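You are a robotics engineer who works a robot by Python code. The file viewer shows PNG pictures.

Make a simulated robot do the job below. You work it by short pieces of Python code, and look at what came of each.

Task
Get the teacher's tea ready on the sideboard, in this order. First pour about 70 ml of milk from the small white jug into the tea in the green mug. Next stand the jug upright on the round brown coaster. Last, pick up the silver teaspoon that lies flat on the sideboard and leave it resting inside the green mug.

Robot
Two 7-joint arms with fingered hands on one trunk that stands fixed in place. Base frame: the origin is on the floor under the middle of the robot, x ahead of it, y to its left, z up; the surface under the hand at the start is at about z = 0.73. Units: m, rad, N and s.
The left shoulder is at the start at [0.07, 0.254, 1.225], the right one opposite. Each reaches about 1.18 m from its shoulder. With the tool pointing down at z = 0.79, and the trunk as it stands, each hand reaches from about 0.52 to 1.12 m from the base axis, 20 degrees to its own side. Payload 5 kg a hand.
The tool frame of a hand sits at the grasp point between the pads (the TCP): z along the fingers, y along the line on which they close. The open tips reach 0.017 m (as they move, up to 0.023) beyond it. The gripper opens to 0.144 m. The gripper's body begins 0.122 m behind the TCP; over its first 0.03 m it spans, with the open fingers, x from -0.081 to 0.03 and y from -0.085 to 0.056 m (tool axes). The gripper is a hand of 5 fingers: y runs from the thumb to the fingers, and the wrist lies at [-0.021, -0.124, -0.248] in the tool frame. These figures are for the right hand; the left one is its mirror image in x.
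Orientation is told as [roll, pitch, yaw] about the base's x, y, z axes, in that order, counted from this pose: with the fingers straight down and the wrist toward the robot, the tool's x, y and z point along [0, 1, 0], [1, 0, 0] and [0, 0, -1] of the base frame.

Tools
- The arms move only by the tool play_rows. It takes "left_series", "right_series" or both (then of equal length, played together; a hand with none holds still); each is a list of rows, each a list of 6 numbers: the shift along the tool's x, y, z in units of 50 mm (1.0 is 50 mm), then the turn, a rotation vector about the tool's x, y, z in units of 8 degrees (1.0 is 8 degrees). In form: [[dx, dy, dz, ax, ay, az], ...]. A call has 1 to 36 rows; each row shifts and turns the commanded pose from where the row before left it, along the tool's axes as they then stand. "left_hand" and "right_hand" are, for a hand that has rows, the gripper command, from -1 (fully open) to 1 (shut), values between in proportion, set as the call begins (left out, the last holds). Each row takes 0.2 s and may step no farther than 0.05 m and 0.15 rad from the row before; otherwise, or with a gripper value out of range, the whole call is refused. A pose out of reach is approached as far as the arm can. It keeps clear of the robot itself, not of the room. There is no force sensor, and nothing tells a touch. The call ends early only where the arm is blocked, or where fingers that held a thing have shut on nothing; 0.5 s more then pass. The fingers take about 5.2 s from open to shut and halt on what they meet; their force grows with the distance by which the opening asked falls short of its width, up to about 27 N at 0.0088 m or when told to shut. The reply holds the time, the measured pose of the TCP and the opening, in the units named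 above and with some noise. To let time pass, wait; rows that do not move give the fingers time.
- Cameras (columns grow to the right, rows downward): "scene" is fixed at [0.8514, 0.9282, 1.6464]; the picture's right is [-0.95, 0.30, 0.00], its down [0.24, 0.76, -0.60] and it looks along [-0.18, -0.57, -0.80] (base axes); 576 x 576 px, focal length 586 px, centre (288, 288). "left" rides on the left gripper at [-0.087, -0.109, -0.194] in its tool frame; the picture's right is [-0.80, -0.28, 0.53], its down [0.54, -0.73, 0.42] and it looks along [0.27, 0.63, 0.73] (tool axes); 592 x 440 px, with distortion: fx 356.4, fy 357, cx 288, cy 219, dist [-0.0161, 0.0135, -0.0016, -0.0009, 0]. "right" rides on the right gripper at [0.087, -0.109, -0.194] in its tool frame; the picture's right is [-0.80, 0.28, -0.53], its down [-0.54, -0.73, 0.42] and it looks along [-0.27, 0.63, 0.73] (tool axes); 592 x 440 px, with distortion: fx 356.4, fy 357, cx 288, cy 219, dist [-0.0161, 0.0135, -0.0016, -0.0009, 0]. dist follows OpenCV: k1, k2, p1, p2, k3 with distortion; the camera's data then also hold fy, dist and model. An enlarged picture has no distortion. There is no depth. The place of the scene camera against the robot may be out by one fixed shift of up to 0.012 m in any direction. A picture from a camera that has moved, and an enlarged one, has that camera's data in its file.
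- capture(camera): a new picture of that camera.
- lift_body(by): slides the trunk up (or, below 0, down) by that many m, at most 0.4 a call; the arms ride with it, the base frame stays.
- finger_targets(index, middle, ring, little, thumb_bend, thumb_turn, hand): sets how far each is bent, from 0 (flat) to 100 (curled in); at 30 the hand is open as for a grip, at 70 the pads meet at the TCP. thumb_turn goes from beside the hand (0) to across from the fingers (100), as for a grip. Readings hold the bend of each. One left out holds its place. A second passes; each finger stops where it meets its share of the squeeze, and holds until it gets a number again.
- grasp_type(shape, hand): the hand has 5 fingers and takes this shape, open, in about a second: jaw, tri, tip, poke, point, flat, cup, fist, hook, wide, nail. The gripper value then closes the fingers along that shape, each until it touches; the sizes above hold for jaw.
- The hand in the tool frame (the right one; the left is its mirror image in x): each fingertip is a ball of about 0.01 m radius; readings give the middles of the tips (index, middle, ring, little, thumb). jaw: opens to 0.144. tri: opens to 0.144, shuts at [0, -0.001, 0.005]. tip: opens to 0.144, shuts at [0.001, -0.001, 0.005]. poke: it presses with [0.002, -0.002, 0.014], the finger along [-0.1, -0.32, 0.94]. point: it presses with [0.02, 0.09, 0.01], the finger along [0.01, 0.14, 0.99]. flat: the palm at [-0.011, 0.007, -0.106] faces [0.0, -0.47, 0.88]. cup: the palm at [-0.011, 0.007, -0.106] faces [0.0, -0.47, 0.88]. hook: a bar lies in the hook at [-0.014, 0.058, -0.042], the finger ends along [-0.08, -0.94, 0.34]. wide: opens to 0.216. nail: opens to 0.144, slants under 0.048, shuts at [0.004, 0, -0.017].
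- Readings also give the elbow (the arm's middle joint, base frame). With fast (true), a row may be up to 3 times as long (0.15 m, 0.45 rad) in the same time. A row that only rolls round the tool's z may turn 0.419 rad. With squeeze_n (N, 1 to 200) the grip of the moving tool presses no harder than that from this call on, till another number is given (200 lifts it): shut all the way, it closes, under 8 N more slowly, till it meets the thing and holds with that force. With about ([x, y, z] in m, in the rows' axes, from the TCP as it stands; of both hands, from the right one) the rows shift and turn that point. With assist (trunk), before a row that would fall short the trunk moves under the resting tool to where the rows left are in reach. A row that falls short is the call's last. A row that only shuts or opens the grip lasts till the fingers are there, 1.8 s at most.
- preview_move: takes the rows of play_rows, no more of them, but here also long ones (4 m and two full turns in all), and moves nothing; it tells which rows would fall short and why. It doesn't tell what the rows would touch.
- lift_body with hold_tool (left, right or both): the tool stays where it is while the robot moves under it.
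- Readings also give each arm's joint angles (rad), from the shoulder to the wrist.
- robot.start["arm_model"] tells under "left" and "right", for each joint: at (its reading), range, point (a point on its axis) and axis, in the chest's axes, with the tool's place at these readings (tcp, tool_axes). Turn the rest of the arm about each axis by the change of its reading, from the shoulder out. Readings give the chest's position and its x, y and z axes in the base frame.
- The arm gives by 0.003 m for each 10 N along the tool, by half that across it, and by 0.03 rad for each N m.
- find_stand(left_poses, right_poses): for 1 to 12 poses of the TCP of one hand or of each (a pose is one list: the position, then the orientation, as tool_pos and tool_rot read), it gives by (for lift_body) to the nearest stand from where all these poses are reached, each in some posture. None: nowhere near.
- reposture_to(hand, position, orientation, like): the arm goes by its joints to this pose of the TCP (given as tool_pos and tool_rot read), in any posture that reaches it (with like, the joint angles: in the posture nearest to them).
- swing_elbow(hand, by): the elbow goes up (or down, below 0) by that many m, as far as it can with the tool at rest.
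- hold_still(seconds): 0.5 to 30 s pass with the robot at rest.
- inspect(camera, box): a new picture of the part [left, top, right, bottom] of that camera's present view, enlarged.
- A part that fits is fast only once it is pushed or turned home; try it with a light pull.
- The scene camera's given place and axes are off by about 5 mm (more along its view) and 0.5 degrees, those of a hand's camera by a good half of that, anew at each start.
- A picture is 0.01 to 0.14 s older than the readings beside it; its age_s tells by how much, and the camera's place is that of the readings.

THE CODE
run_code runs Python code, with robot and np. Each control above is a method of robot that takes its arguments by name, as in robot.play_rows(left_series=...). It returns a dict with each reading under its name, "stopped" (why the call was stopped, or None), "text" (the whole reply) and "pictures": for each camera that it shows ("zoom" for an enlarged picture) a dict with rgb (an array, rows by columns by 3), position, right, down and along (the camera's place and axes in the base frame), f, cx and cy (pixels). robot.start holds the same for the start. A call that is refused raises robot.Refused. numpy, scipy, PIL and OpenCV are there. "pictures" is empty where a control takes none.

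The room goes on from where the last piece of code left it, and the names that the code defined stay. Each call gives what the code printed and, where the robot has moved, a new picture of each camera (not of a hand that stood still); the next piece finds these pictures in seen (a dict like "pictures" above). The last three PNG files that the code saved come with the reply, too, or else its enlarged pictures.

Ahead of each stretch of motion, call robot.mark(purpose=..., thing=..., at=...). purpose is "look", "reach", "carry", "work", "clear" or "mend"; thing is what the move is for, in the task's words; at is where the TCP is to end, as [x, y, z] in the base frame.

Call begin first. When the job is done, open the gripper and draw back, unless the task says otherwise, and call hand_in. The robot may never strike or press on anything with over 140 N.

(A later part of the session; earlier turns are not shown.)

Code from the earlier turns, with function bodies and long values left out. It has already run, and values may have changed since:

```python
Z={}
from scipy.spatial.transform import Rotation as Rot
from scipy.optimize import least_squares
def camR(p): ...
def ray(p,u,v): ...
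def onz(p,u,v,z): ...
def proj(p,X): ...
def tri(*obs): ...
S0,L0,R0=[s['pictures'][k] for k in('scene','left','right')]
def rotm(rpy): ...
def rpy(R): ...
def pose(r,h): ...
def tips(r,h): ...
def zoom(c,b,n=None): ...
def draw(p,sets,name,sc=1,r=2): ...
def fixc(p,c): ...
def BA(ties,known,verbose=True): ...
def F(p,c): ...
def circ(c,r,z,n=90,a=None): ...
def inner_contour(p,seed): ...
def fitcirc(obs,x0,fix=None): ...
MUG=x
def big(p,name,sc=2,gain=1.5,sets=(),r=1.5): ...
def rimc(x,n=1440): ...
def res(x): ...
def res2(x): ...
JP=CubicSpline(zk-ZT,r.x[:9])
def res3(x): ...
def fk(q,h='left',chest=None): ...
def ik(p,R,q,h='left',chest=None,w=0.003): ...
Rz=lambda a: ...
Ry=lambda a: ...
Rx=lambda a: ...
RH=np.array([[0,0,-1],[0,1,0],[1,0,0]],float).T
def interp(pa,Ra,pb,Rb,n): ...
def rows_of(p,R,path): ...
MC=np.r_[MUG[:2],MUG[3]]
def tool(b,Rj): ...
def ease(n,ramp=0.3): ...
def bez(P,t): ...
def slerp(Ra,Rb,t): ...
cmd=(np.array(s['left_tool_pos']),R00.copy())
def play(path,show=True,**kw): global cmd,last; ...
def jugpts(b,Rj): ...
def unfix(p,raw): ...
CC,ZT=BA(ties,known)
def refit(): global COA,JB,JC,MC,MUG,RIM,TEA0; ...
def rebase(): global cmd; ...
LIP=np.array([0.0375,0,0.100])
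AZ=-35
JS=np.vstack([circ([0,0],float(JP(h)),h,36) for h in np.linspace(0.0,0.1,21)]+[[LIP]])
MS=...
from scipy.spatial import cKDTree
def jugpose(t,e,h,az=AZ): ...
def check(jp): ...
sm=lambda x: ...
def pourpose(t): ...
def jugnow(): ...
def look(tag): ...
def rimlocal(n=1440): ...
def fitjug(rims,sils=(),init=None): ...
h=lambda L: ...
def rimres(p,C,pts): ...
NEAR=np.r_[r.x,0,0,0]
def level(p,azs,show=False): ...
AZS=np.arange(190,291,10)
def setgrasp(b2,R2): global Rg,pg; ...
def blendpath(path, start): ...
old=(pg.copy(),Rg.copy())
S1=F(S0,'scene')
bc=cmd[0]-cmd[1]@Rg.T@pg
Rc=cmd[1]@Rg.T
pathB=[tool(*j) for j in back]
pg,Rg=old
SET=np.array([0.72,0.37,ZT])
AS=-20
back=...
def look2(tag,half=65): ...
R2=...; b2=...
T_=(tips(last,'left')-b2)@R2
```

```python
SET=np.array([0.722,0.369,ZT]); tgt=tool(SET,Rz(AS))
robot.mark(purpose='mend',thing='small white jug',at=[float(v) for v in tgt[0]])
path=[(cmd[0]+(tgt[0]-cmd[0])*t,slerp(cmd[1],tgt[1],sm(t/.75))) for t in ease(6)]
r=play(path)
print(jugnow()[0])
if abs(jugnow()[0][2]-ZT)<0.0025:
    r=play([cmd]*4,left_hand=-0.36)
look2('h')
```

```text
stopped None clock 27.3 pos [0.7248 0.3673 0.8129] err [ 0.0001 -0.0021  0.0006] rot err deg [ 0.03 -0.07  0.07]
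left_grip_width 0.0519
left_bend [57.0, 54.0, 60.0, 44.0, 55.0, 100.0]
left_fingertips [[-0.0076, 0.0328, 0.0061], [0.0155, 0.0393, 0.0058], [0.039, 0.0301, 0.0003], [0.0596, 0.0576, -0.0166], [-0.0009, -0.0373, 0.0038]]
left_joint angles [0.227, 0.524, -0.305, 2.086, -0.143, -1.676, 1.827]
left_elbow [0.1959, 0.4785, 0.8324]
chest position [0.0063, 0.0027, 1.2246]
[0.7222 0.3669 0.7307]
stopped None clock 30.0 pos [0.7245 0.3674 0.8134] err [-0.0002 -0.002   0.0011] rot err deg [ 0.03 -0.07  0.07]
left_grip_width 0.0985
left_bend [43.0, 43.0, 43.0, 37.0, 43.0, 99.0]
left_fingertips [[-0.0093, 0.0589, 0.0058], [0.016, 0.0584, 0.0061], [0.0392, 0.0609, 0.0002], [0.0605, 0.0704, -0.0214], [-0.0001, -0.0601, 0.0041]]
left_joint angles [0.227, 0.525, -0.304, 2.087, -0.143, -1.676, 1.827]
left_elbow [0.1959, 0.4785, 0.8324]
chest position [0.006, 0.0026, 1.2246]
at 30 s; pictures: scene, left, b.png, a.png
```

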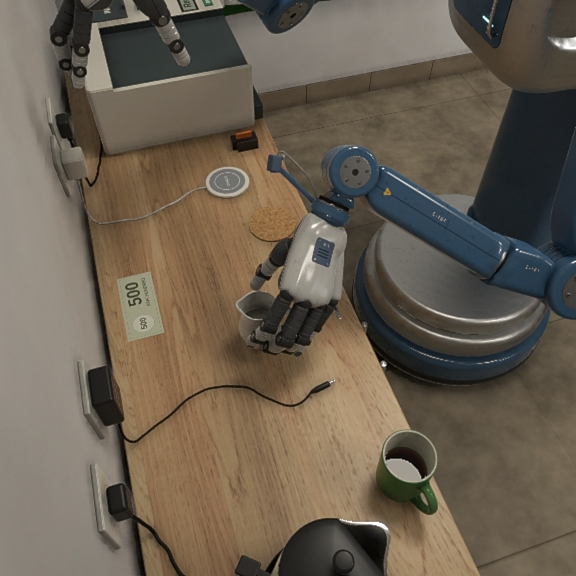

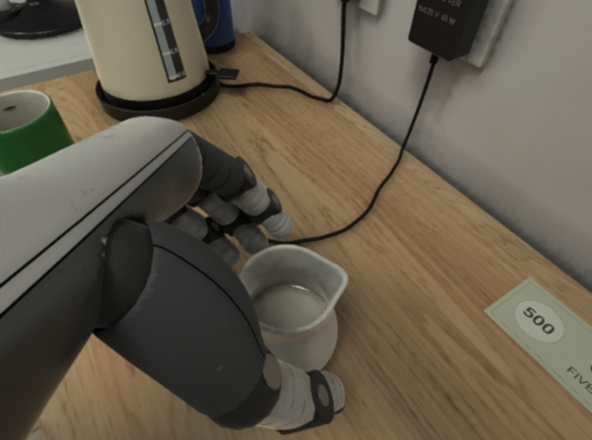

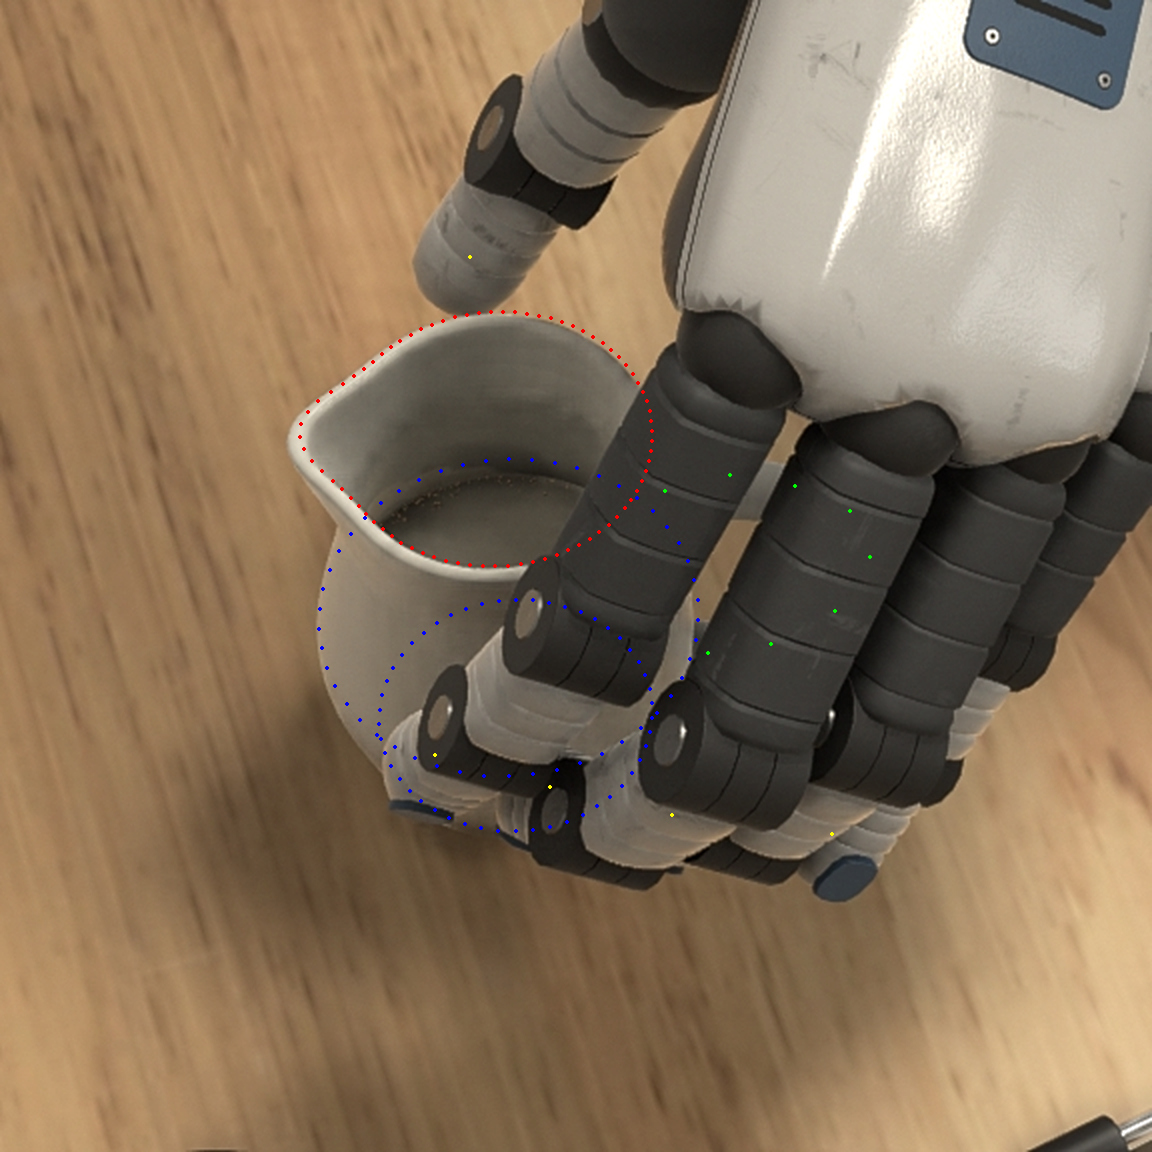

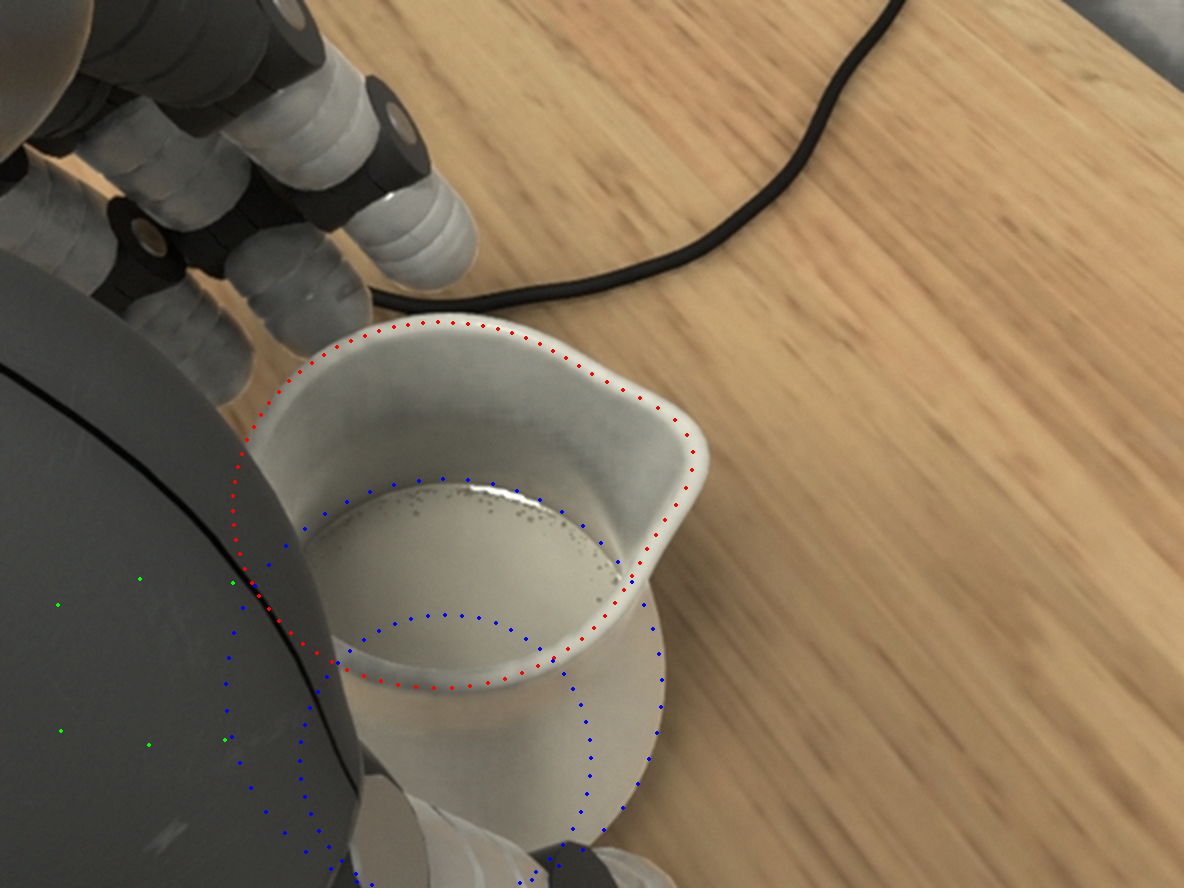

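```python
rebase()
JB2=np.array([0.7228,0.3672,ZT])
pg=np.array([-0.0005,0,0.044]); Rg=Ry(48)@RH; gp=tool(JB2,Rz(AS))
robot.mark(purpose='mend',thing='small white jug',at=[float(v) for v in gp[0]])
r=play([(cmd[0]+(gp[0]-cmd[0])*t,slerp(cmd[1],gp[1],t)) for t in ease(6)],squeeze_n=200)
T_=(tips(last,'left')-JB2)@Rz(AS); print(T_)
if r['stopped'] is None and np.linalg.norm(pose(r,'left')[0]-gp[0])<0.0025:
    last=robot.finger_targets(hand='left',index=70,middle=70,thumb_bend=70); print(last['text'])
    T_=(tips(last,'left')-JB2)@Rz(AS); print(T_, np.hypot(T_[:,0],T_[:,1])-JP(T_[:,2]))
look2('i')
```

```text
stopped None clock 31.6 pos [0.721  0.3676 0.772 ] err [-0.0013  0.0002 -0.0021] rot err deg [-0.07  0.15 -0.1 ]
left_grip_width 0.0984
left_bend [43.0, 43.0, 43.0, 43.0, 43.0, 99.0]
left_fingertips [[-0.0086, 0.0592, 0.0058], [0.016, 0.0584, 0.0061], [0.0392, 0.0609, 0.0002], [0.061, 0.0638, -0.0174], [-0.0001, -0.0601, 0.0041]]
left_joint angles [0.068, 0.574, -0.278, 2.079, -0.164, -1.365, 1.936]
left_elbow [0.1301, 0.5006, 0.8337]
chest position [0.0058, 0.0029, 1.224]
[[ 0.0085  0.0589  0.0432]
 [-0.0096  0.0581  0.0266]
 [-0.0308  0.0607  0.0155]
 [-0.0587  0.0636  0.014 ]
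 [ 0.0009 -0.0604  0.0391]]
clock: 32.9
left_tool_pos: [0.7201, 0.3667, 0.7742]
left_tool_rot: [-0.73, 0.001, 1.222]
left_grip_width: 0.0722
left_shape: fingers
left_bend: [42.0, 43.0, 43.0, 43.0, 65.0, 100.0]
left_fingertips: [[-0.0137, 0.0557, 0.0105], [0.0198, 0.0546, 0.0129], [0.0392, 0.0609, 0.0002], [0.061, 0.0638, -0.0174], [0.0003, -0.03, 0.0071]]
left_joint angles: [0.07, 0.572, -0.279, 2.082, -0.166, -1.37, 1.936]
left_elbow: [0.1299, 0.4997, 0.829]
right_tool_pos: [0.8305, 0.0707, 1.1173]
right_tool_rot: [-0.002, 0.001, -0.001]
right_grip_width: 0.144
right_shape: jaw
right_bend: [30.0, 30.0, 30.0, 30.0, 30.0, 97.0]
right_fingertips: [[0.0085, 0.081, 0.0048], [-0.0166, 0.0817, 0.0063], [-0.039, 0.0829, 0.0004], [-0.0609, 0.0788, -0.0263], [0.0, -0.0828, 0.0038]]
right_joint angles: [1.148, -0.101, -0.565, 1.478, 0.197, -1.95, 0.621]
right_elbow: [0.5072, -0.1859, 1.0599]
trunk travel left (down, up): [-0.322, 0.618]
chest position: [0.0057, 0.0004, 1.2244]
chest axes: [[1.0, -0.0001, -0.0049], [0.0001, 1.0, -0.0015], [0.0049, 0.0015, 1.0]]
[[ 0.0148  0.0543  0.0454]
 [-0.0085  0.0532  0.0212]
 [-0.0315  0.0595  0.0178]
 [-0.0594  0.0624  0.0163]
 [ 0.0022 -0.0314  0.0387]] [ 0.0193  0.0192  0.0337  0.053  -0.0064]
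at 33 s; pictures: scene, left, b.png, a.png
```

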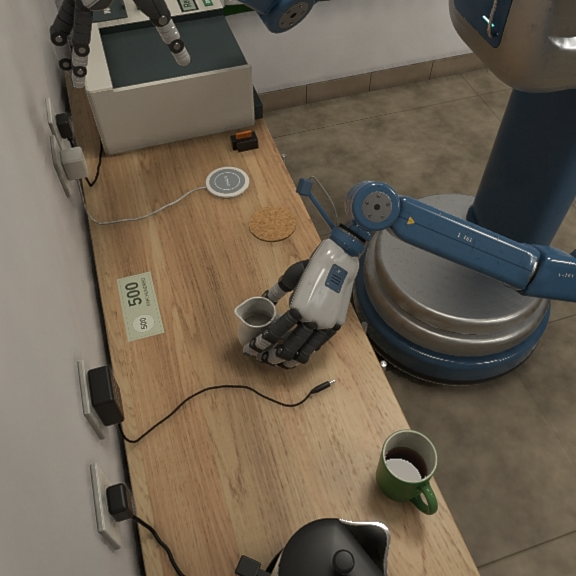

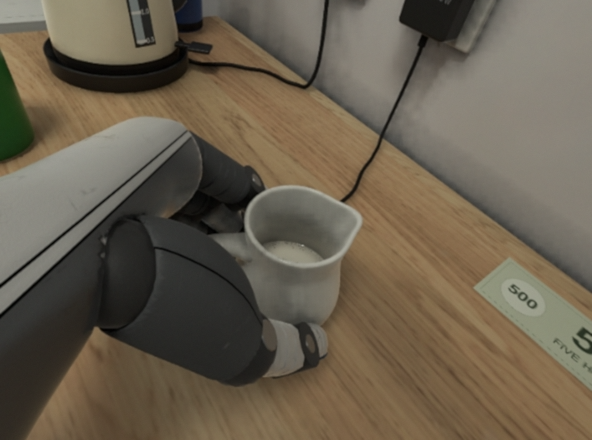

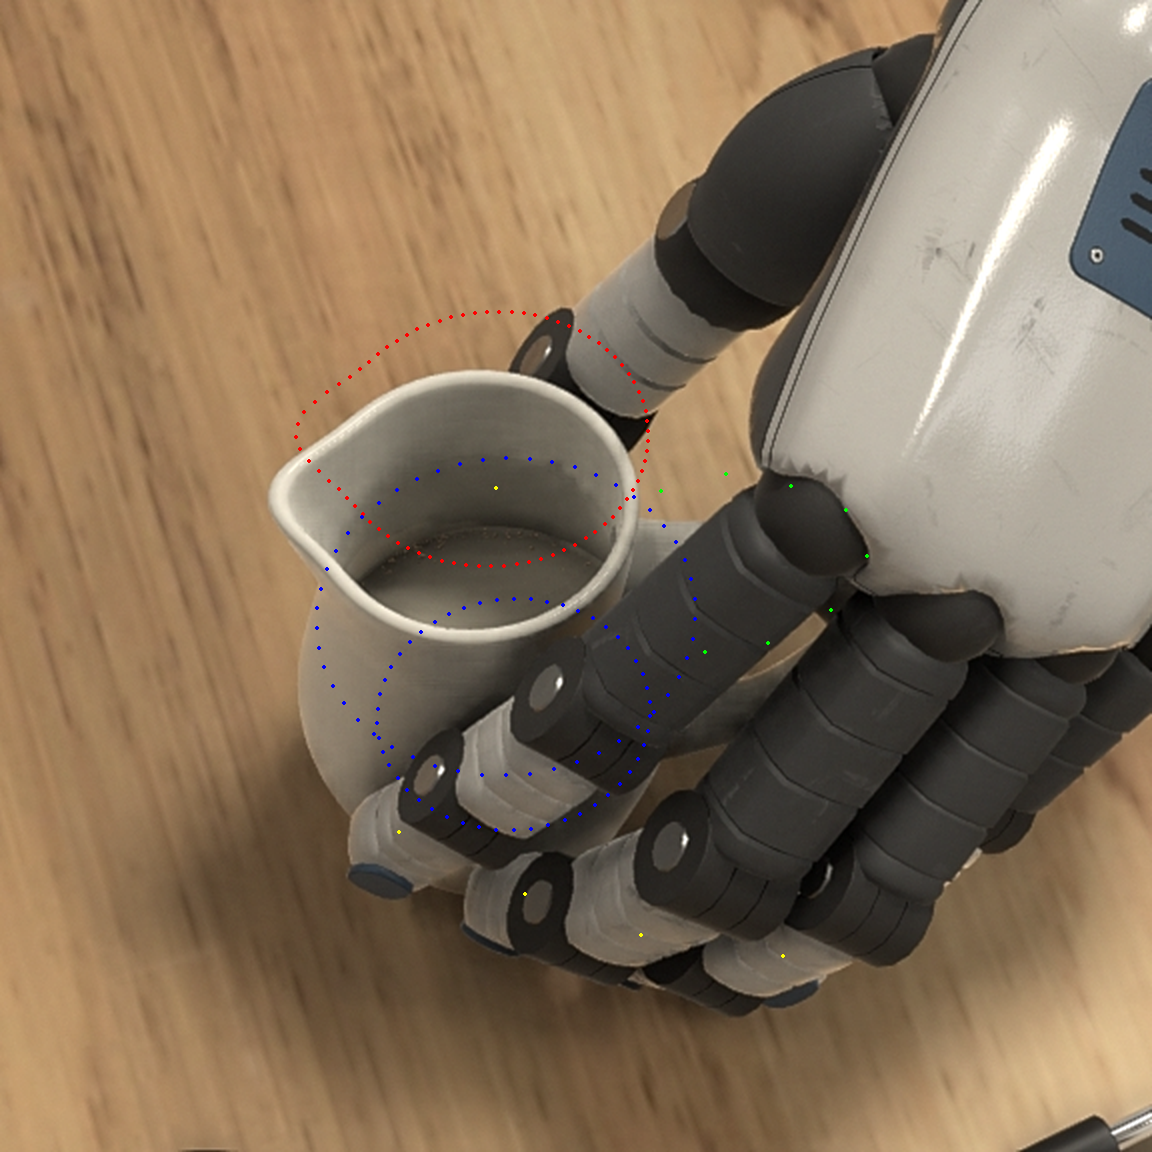

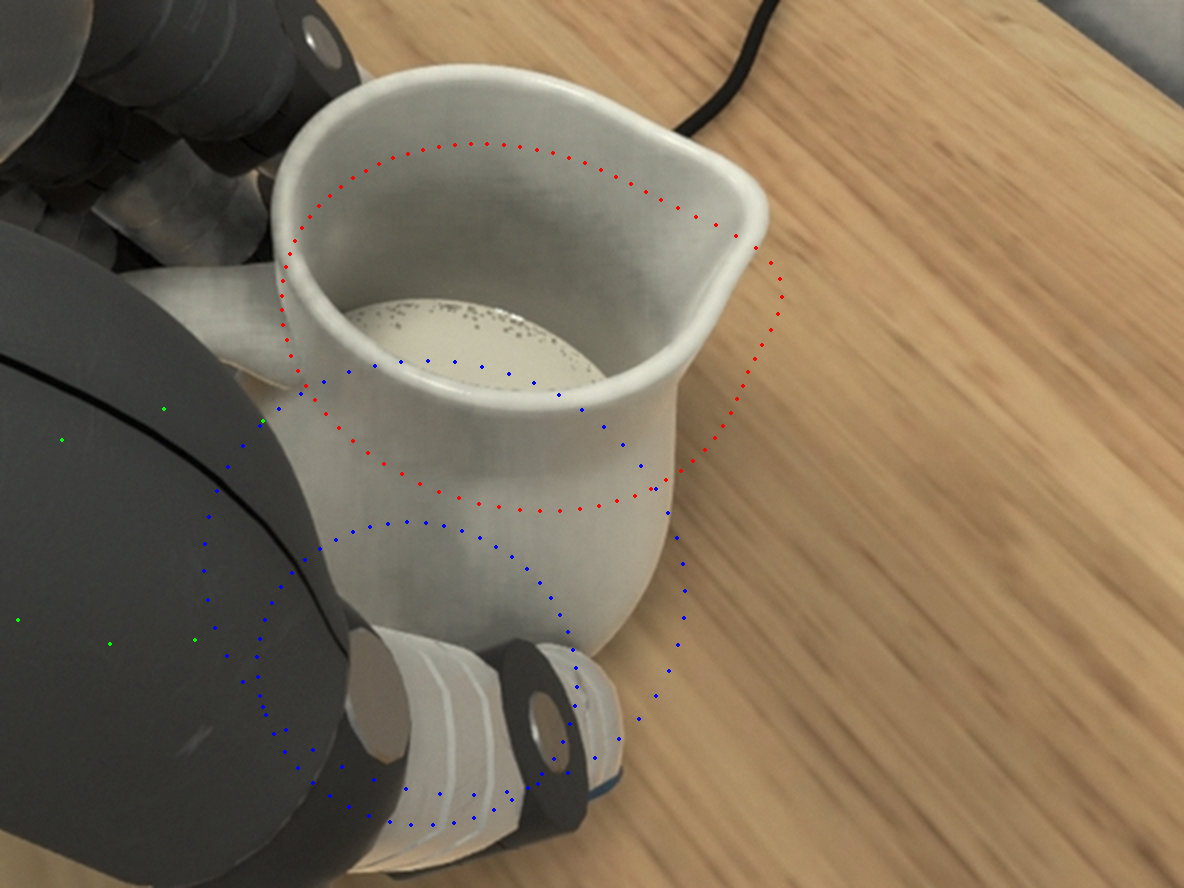

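```python
last=robot.hold_still(seconds=1.0)
for k in('clock','left_tool_pos','left_grip_width','left_bend','left_fingertips'): print(k,last[k])
look2('j')
print(np.abs(Z['jL']['rgb'].astype(float)-Z['iL']['rgb']).mean())
b2,R2=fitjug([(Z['iS'],h([(279,495),(298,465),(350,428),(400,393),(470,377),(540,390),(595,425),(628,485),(620,555),(570,610),(480,636),(400,622),(345,585),(300,535)])),
(Z['iL'],h([(757,210),(735,177),(670,143),(590,103),(520,78),(450,74),(380,87),(320,122),(285,185),(290,260),(335,325),(410,375),(500,399),(590,397),(665,365),(710,305),(740,255)]))],
[(Z['iS'],h([(322,585),(303,635),(298,700),(315,760),(350,810),(620,835),(652,780)])),(Z['iL'],h([(677,400),(674,470),(662,555),(635,615),(598,654)]))],init=(JB2+Rz(AS)@[0,.013,0],Rz(AS)))
T_=(tips(last,'left')-b2)@R2; print(T_, np.hypot(T_[:,0],T_[:,1])-JP(T_[:,2]))
print('jug ypr',Rot.from_matrix(R2).as_euler('ZYX',degrees=True),b2, 'lowest',(b2+JS@R2.T)[:,2].min())
big(Z['jS'],'b',2,1.3,jugpts(b2,R2)+[(tips(last,'left'),'yellow')]);big(Z['jL'],'a',2,1.4,jugpts(b2,R2))
```

```text
clock 33.9
left_tool_pos [0.7202, 0.3669, 0.7743]
left_grip_width 0.0722
left_bend [42.0, 43.0, 43.0, 43.0, 65.0, 100.0]
left_fingertips [[-0.0137, 0.0557, 0.0105], [0.0198, 0.0546, 0.0129], [0.0392, 0.0609, 0.0002], [0.061, 0.0638, -0.0174], [0.0003, -0.03, 0.0071]]
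3.6632565842869895
shift [ 0.0014  0.0009 -0.0007] rot deg [-0.2497  0.2518 -2.0103] sd [0.2825 0.2504 0.7646] cam [-0.0008  0.0001 -0.0002] res 1.77
tilt 0.35464771087443897 lip rel [ 0.3269 -0.1609  0.0043]
[[ 0.0122  0.0412  0.0463]
 [-0.011   0.0393  0.0221]
 [-0.0341  0.0448  0.0185]
 [-0.0622  0.0467  0.017 ]
 [ 0.0026 -0.0449  0.0393]] [0.0062 0.0059 0.0225 0.0444 0.0072]
jug ypr [-22.0109   0.2474  -0.2541] [0.7284 0.3796 0.7294] lowest 0.7292072161278903
at 34 s; pictures: scene, b.png, a.png
```

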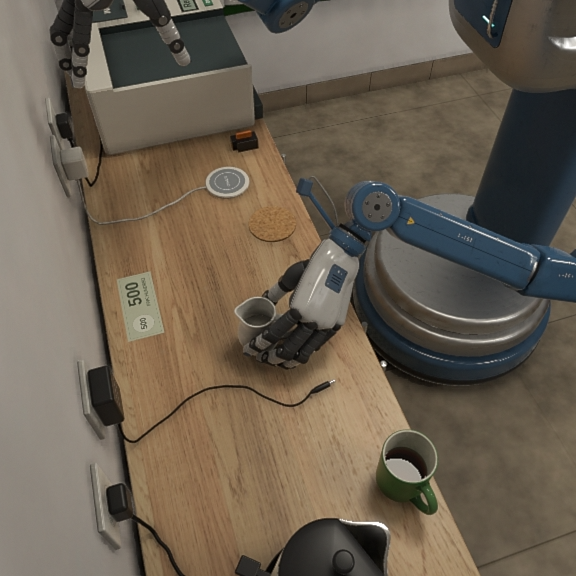

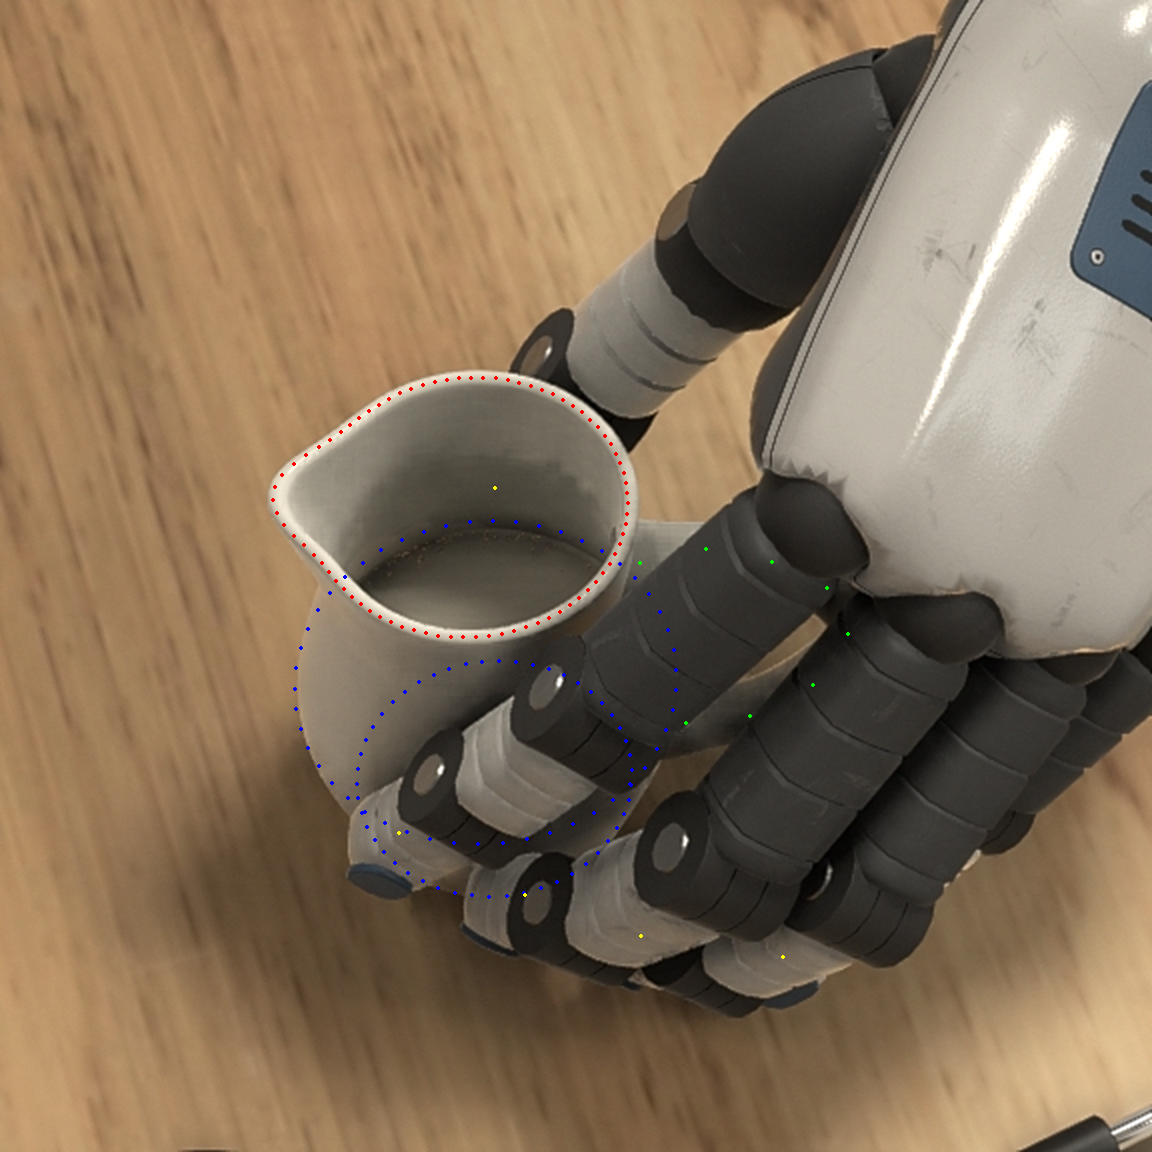

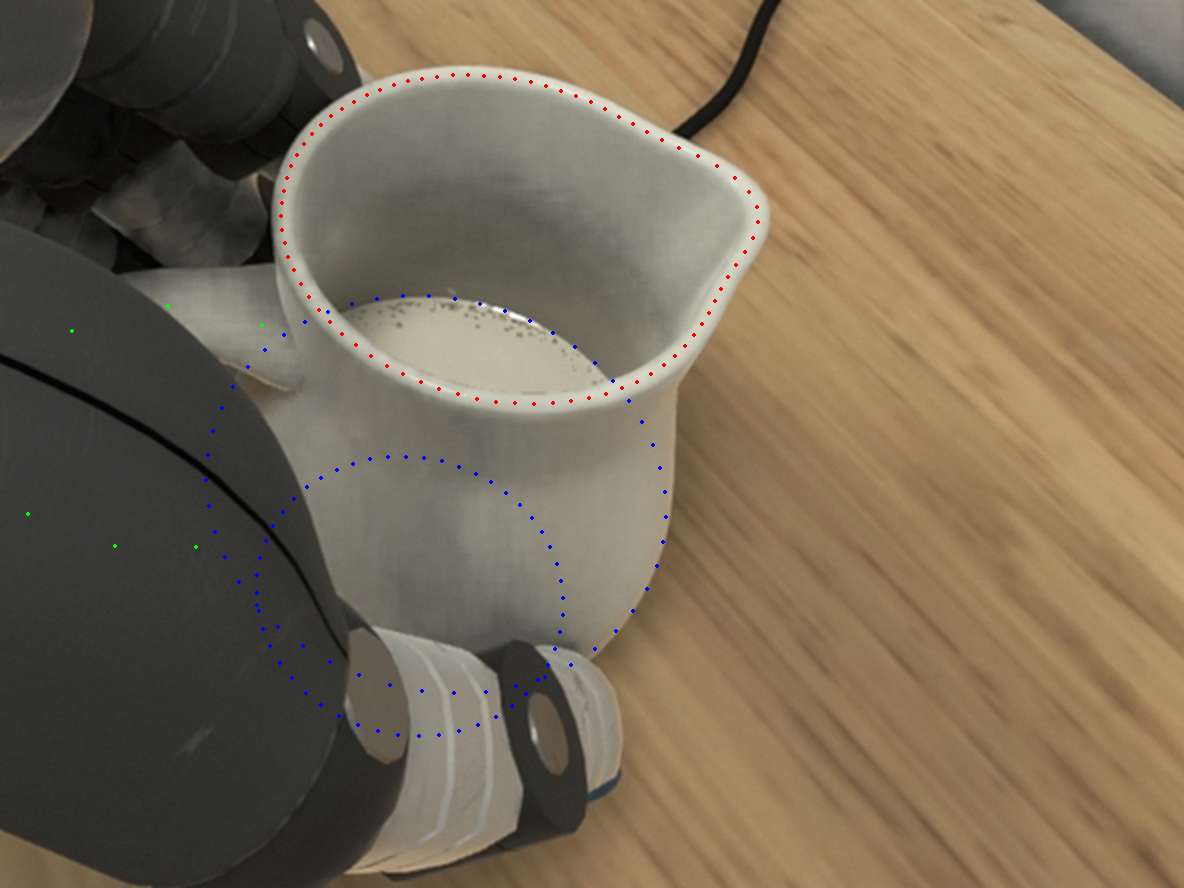

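```python
setgrasp(np.r_[b2[:2],ZT],Rz(-22)); G2=(pg.copy(),Rg.copy())
def mugfit():
    z=F(zoom('scene',[360,420,456,516]),'scene'); c=proj(z,MC)[0]; pts=inner_contour(z,c)
    P=np.array([onz(z,u,v,MC[2]) for u,v in pts])
    r=least_squares(lambda y:1000*(np.linalg.norm(P[:,:2]-y[:2],axis=1)-y[2]),MUG[:3],loss='cauchy',f_scale=.3); return r.x,z
x,z=mugfit(); print(x,MC); MS=MS+np.r_[x[:2]-MC[:2],0]; mt=cKDTree(MS); MC=np.r_[x[:2],MC[2]]
LV0=level(z,AZS); print(LV0.round(1)); Z['lev0']=z
robot.mark(purpose='carry',thing='small white jug',at=[float(v) for v in tool(*jugpose(35,-0.015,0.10))[0]])
r=play([(cmd[0]+np.array([0,0.002,0.025])*t,cmd[1]) for t in ease(4)])
look2('k')
```

```text
pg [-0.0029 -0.0149  0.0442] Rg [-1.0089 48.1659  1.823 ]
[0.5899 0.6835 0.0384] [0.5882 0.6851 0.8249]
[-53.8 -53.8 -53.9 -53.9 -54.  -53.7 -53.8 -53.7 -53.7 -53.5 -57.2]
stopped None clock 35.1 pos [0.7225 0.3704 0.7977] err [ 0.0002  0.001  -0.0014] rot err deg [-0.1   0.22  0.07]
left_grip_width 0.0716
left_bend [42.0, 42.0, 43.0, 43.0, 65.0, 100.0]
left_fingertips [[-0.0137, 0.0557, 0.0105], [0.0185, 0.0569, 0.0127], [0.0392, 0.0609, 0.0002], [0.061, 0.0638, -0.0174], [0.0037, -0.0292, 0.0064]]
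left_joint angles [0.091, 0.578, -0.257, 2.114, -0.133, -1.414, 1.906]
left_elbow [0.1405, 0.5021, 0.8308]
chest position [0.008, 0.0025, 1.2235]
at 35 s; pictures: scene, left, b.png, a.png
```

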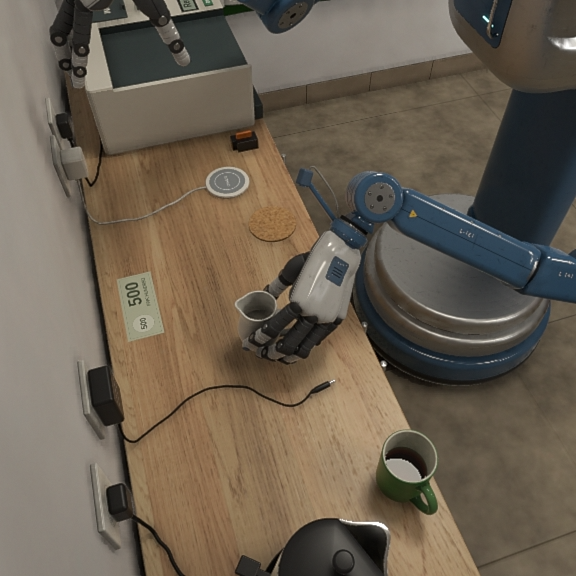

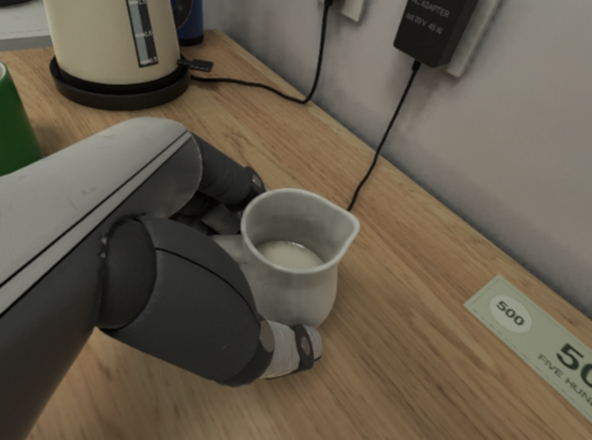

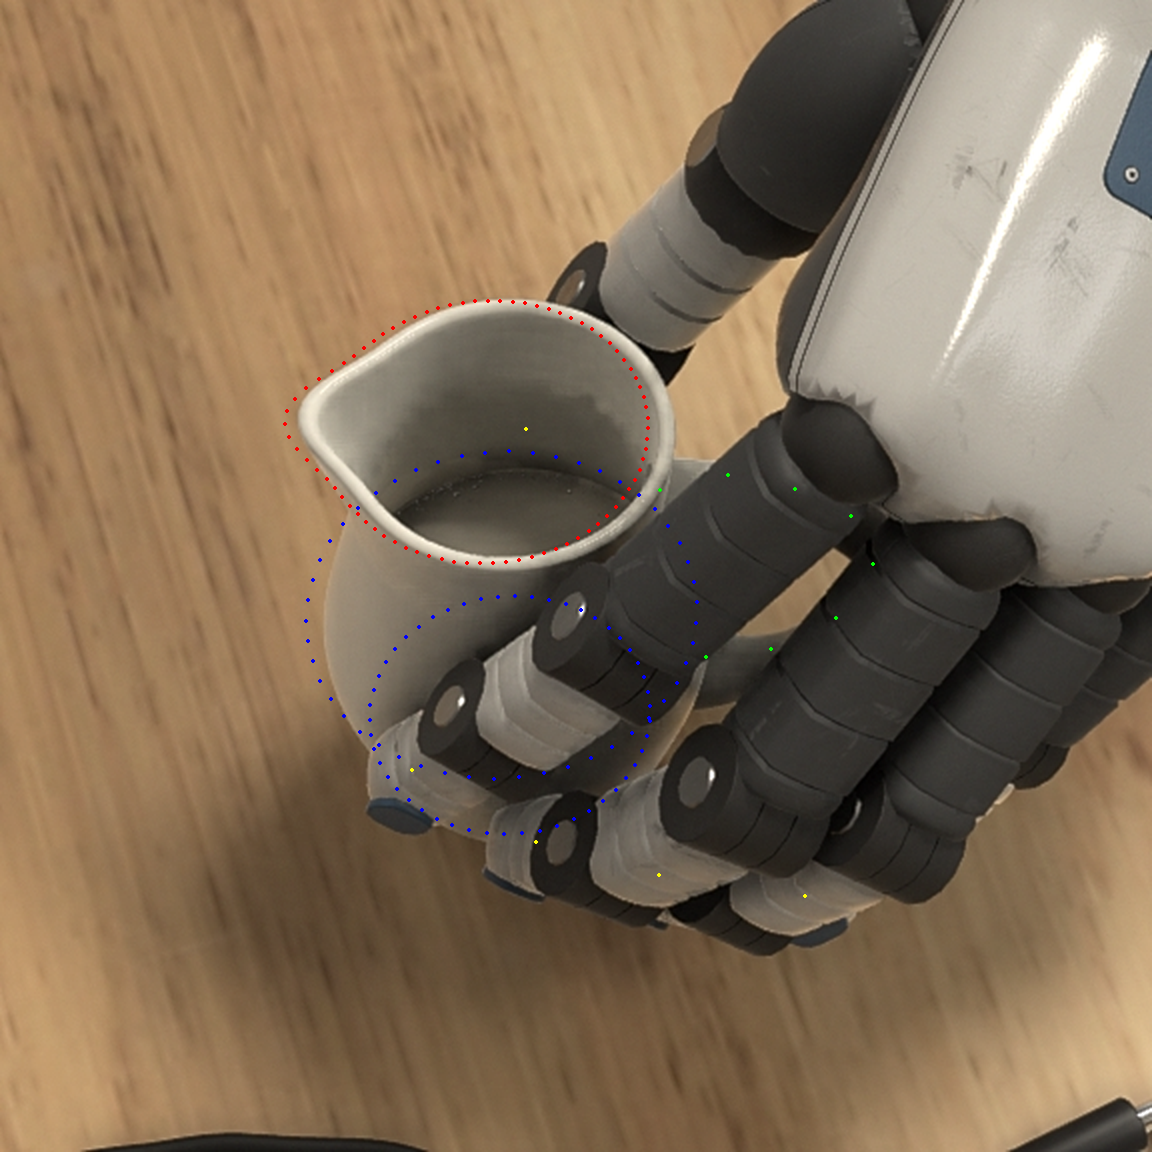

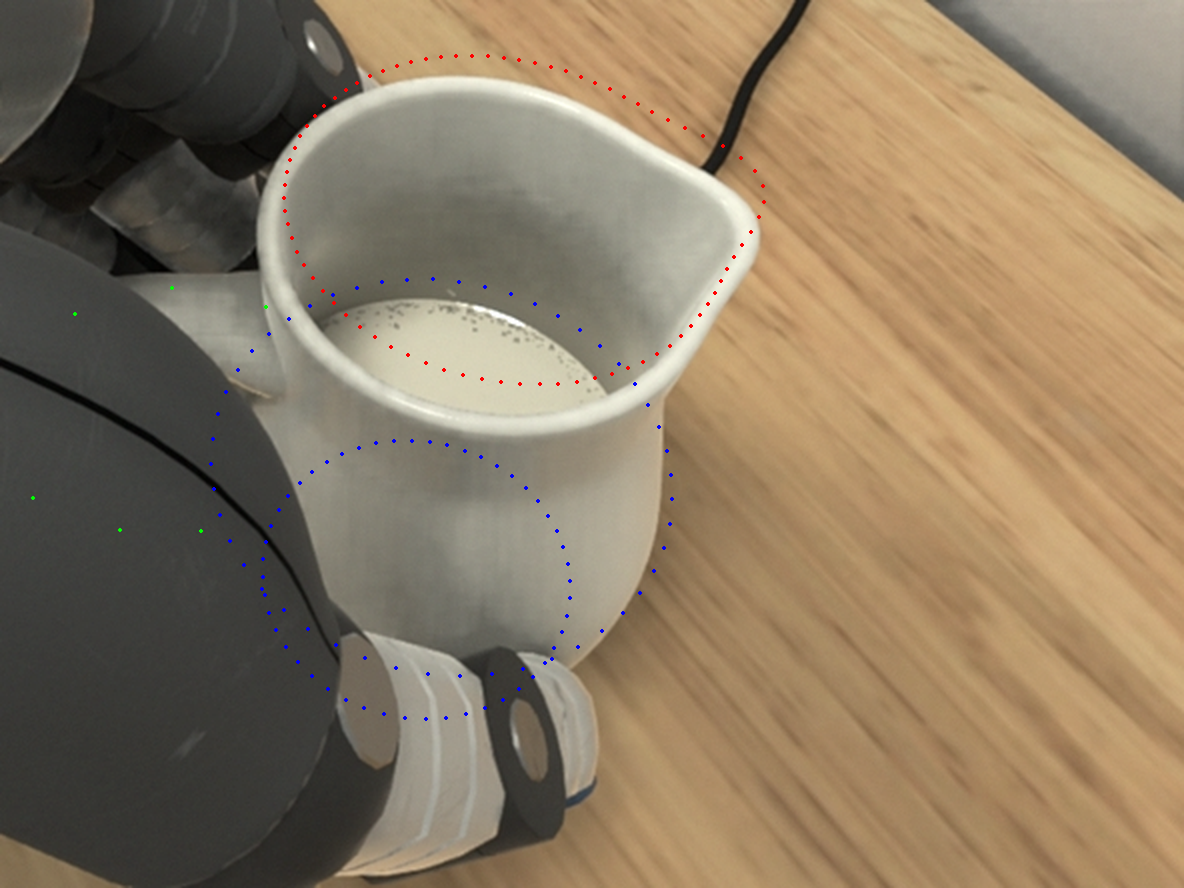

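```python
bc=cmd[0]-cmd[1]@Rg.T@pg; b1,R1j=jugpose(35,-0.014,0.085)
carry=[(bez([bc,bc+[-0.005,0.01,0.12],[0.65,0.53,0.90],[0.56,0.67,0.885],b1],t),Rz(-22+(AZ+22)*sm(t))@Ry(35*sm((t-.55)/.45))) for t in ease(24)]
check(carry[12:])
path=[tool(*j) for j in carry]
robot.mark(purpose='carry',thing='small white jug',at=[float(v) for v in path[-1][0]])
r=play(path)
def look(tag):
    b,Rj=jugnow(); sets=jugpts(b,Rj)[:1]+[(circ(MC,MUG[2],MC[2]),'cyan')]
    z=F(zoom('scene',[360,400,510,550]),'scene'); Z[tag+'S']=z; big(z,'b',2,1.3,sets)
    z=fixc(F(zoom('left',[220,160,460,370]),'left'),NEAR); Z[tag+'L']=z; big(z,'a',2,1.4,sets)
    print('tilt',np.degrees(np.arccos(Rj[2,2])),'lip rel',Rz(-AZ)@(b+Rj@LIP-MC))
look('l')
```

```text
[0.627 0.559 0.88 ] tilt 0 jug-mug 0.083 hand-mug 0.059 kettle 0.133
[0.612 0.584 0.881] tilt 2 jug-mug 0.065 hand-mug 0.061 kettle 0.122
[0.597 0.609 0.88 ] tilt 5 jug-mug 0.056 hand-mug 0.064 kettle 0.112
[0.581 0.633 0.878] tilt 10 jug-mug 0.049 hand-mug 0.066 kettle 0.105
[0.566 0.656 0.875] tilt 16 jug-mug 0.041 hand-mug 0.064 kettle 0.1
[0.551 0.678 0.871] tilt 23 jug-mug 0.035 hand-mug 0.063 kettle 0.097
[0.538 0.698 0.866] tilt 28 jug-mug 0.028 hand-mug 0.061 kettle 0.096
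[0.527 0.714 0.861] tilt 32 jug-mug 0.022 hand-mug 0.058 kettle 0.097
[0.518 0.726 0.856] tilt 34 jug-mug 0.025 hand-mug 0.055 kettle 0.097
[0.511 0.735 0.853] tilt 35 jug-mug 0.028 hand-mug 0.054 kettle 0.097
[0.508 0.74  0.85 ] tilt 35 jug-mug 0.029 hand-mug 0.055 kettle 0.098
[0.506 0.742 0.85 ] tilt 35 jug-mug 0.03 hand-mug 0.055 kettle 0.099
stopped None clock 40.2 pos [0.5167 0.7166 0.8858] err [ 0.0001  0.     -0.0016] rot err deg [ 0.01 -0.11  0.2 ]
left_grip_width 0.0716
left_bend [42.0, 42.0, 43.0, 43.0, 65.0, 100.0]
left_fingertips [[-0.0137, 0.0557, 0.0105], [0.0185, 0.0569, 0.0127], [0.0392, 0.0609, 0.0002], [0.061, 0.0638, -0.0174], [0.0037, -0.0292, 0.0064]]
left_joint angles [-0.611, 1.077, 0.714, 2.1, 0.668, -1.428, 1.189]
left_elbow [-0.0224, 0.6751, 1.046]
chest position [0.005, 0.004, 1.2241]
tilt 34.914030687302265 lip rel [-0.014   0.0002  0.0836]
at 40 s; pictures: scene, left, b.png, a.png
```

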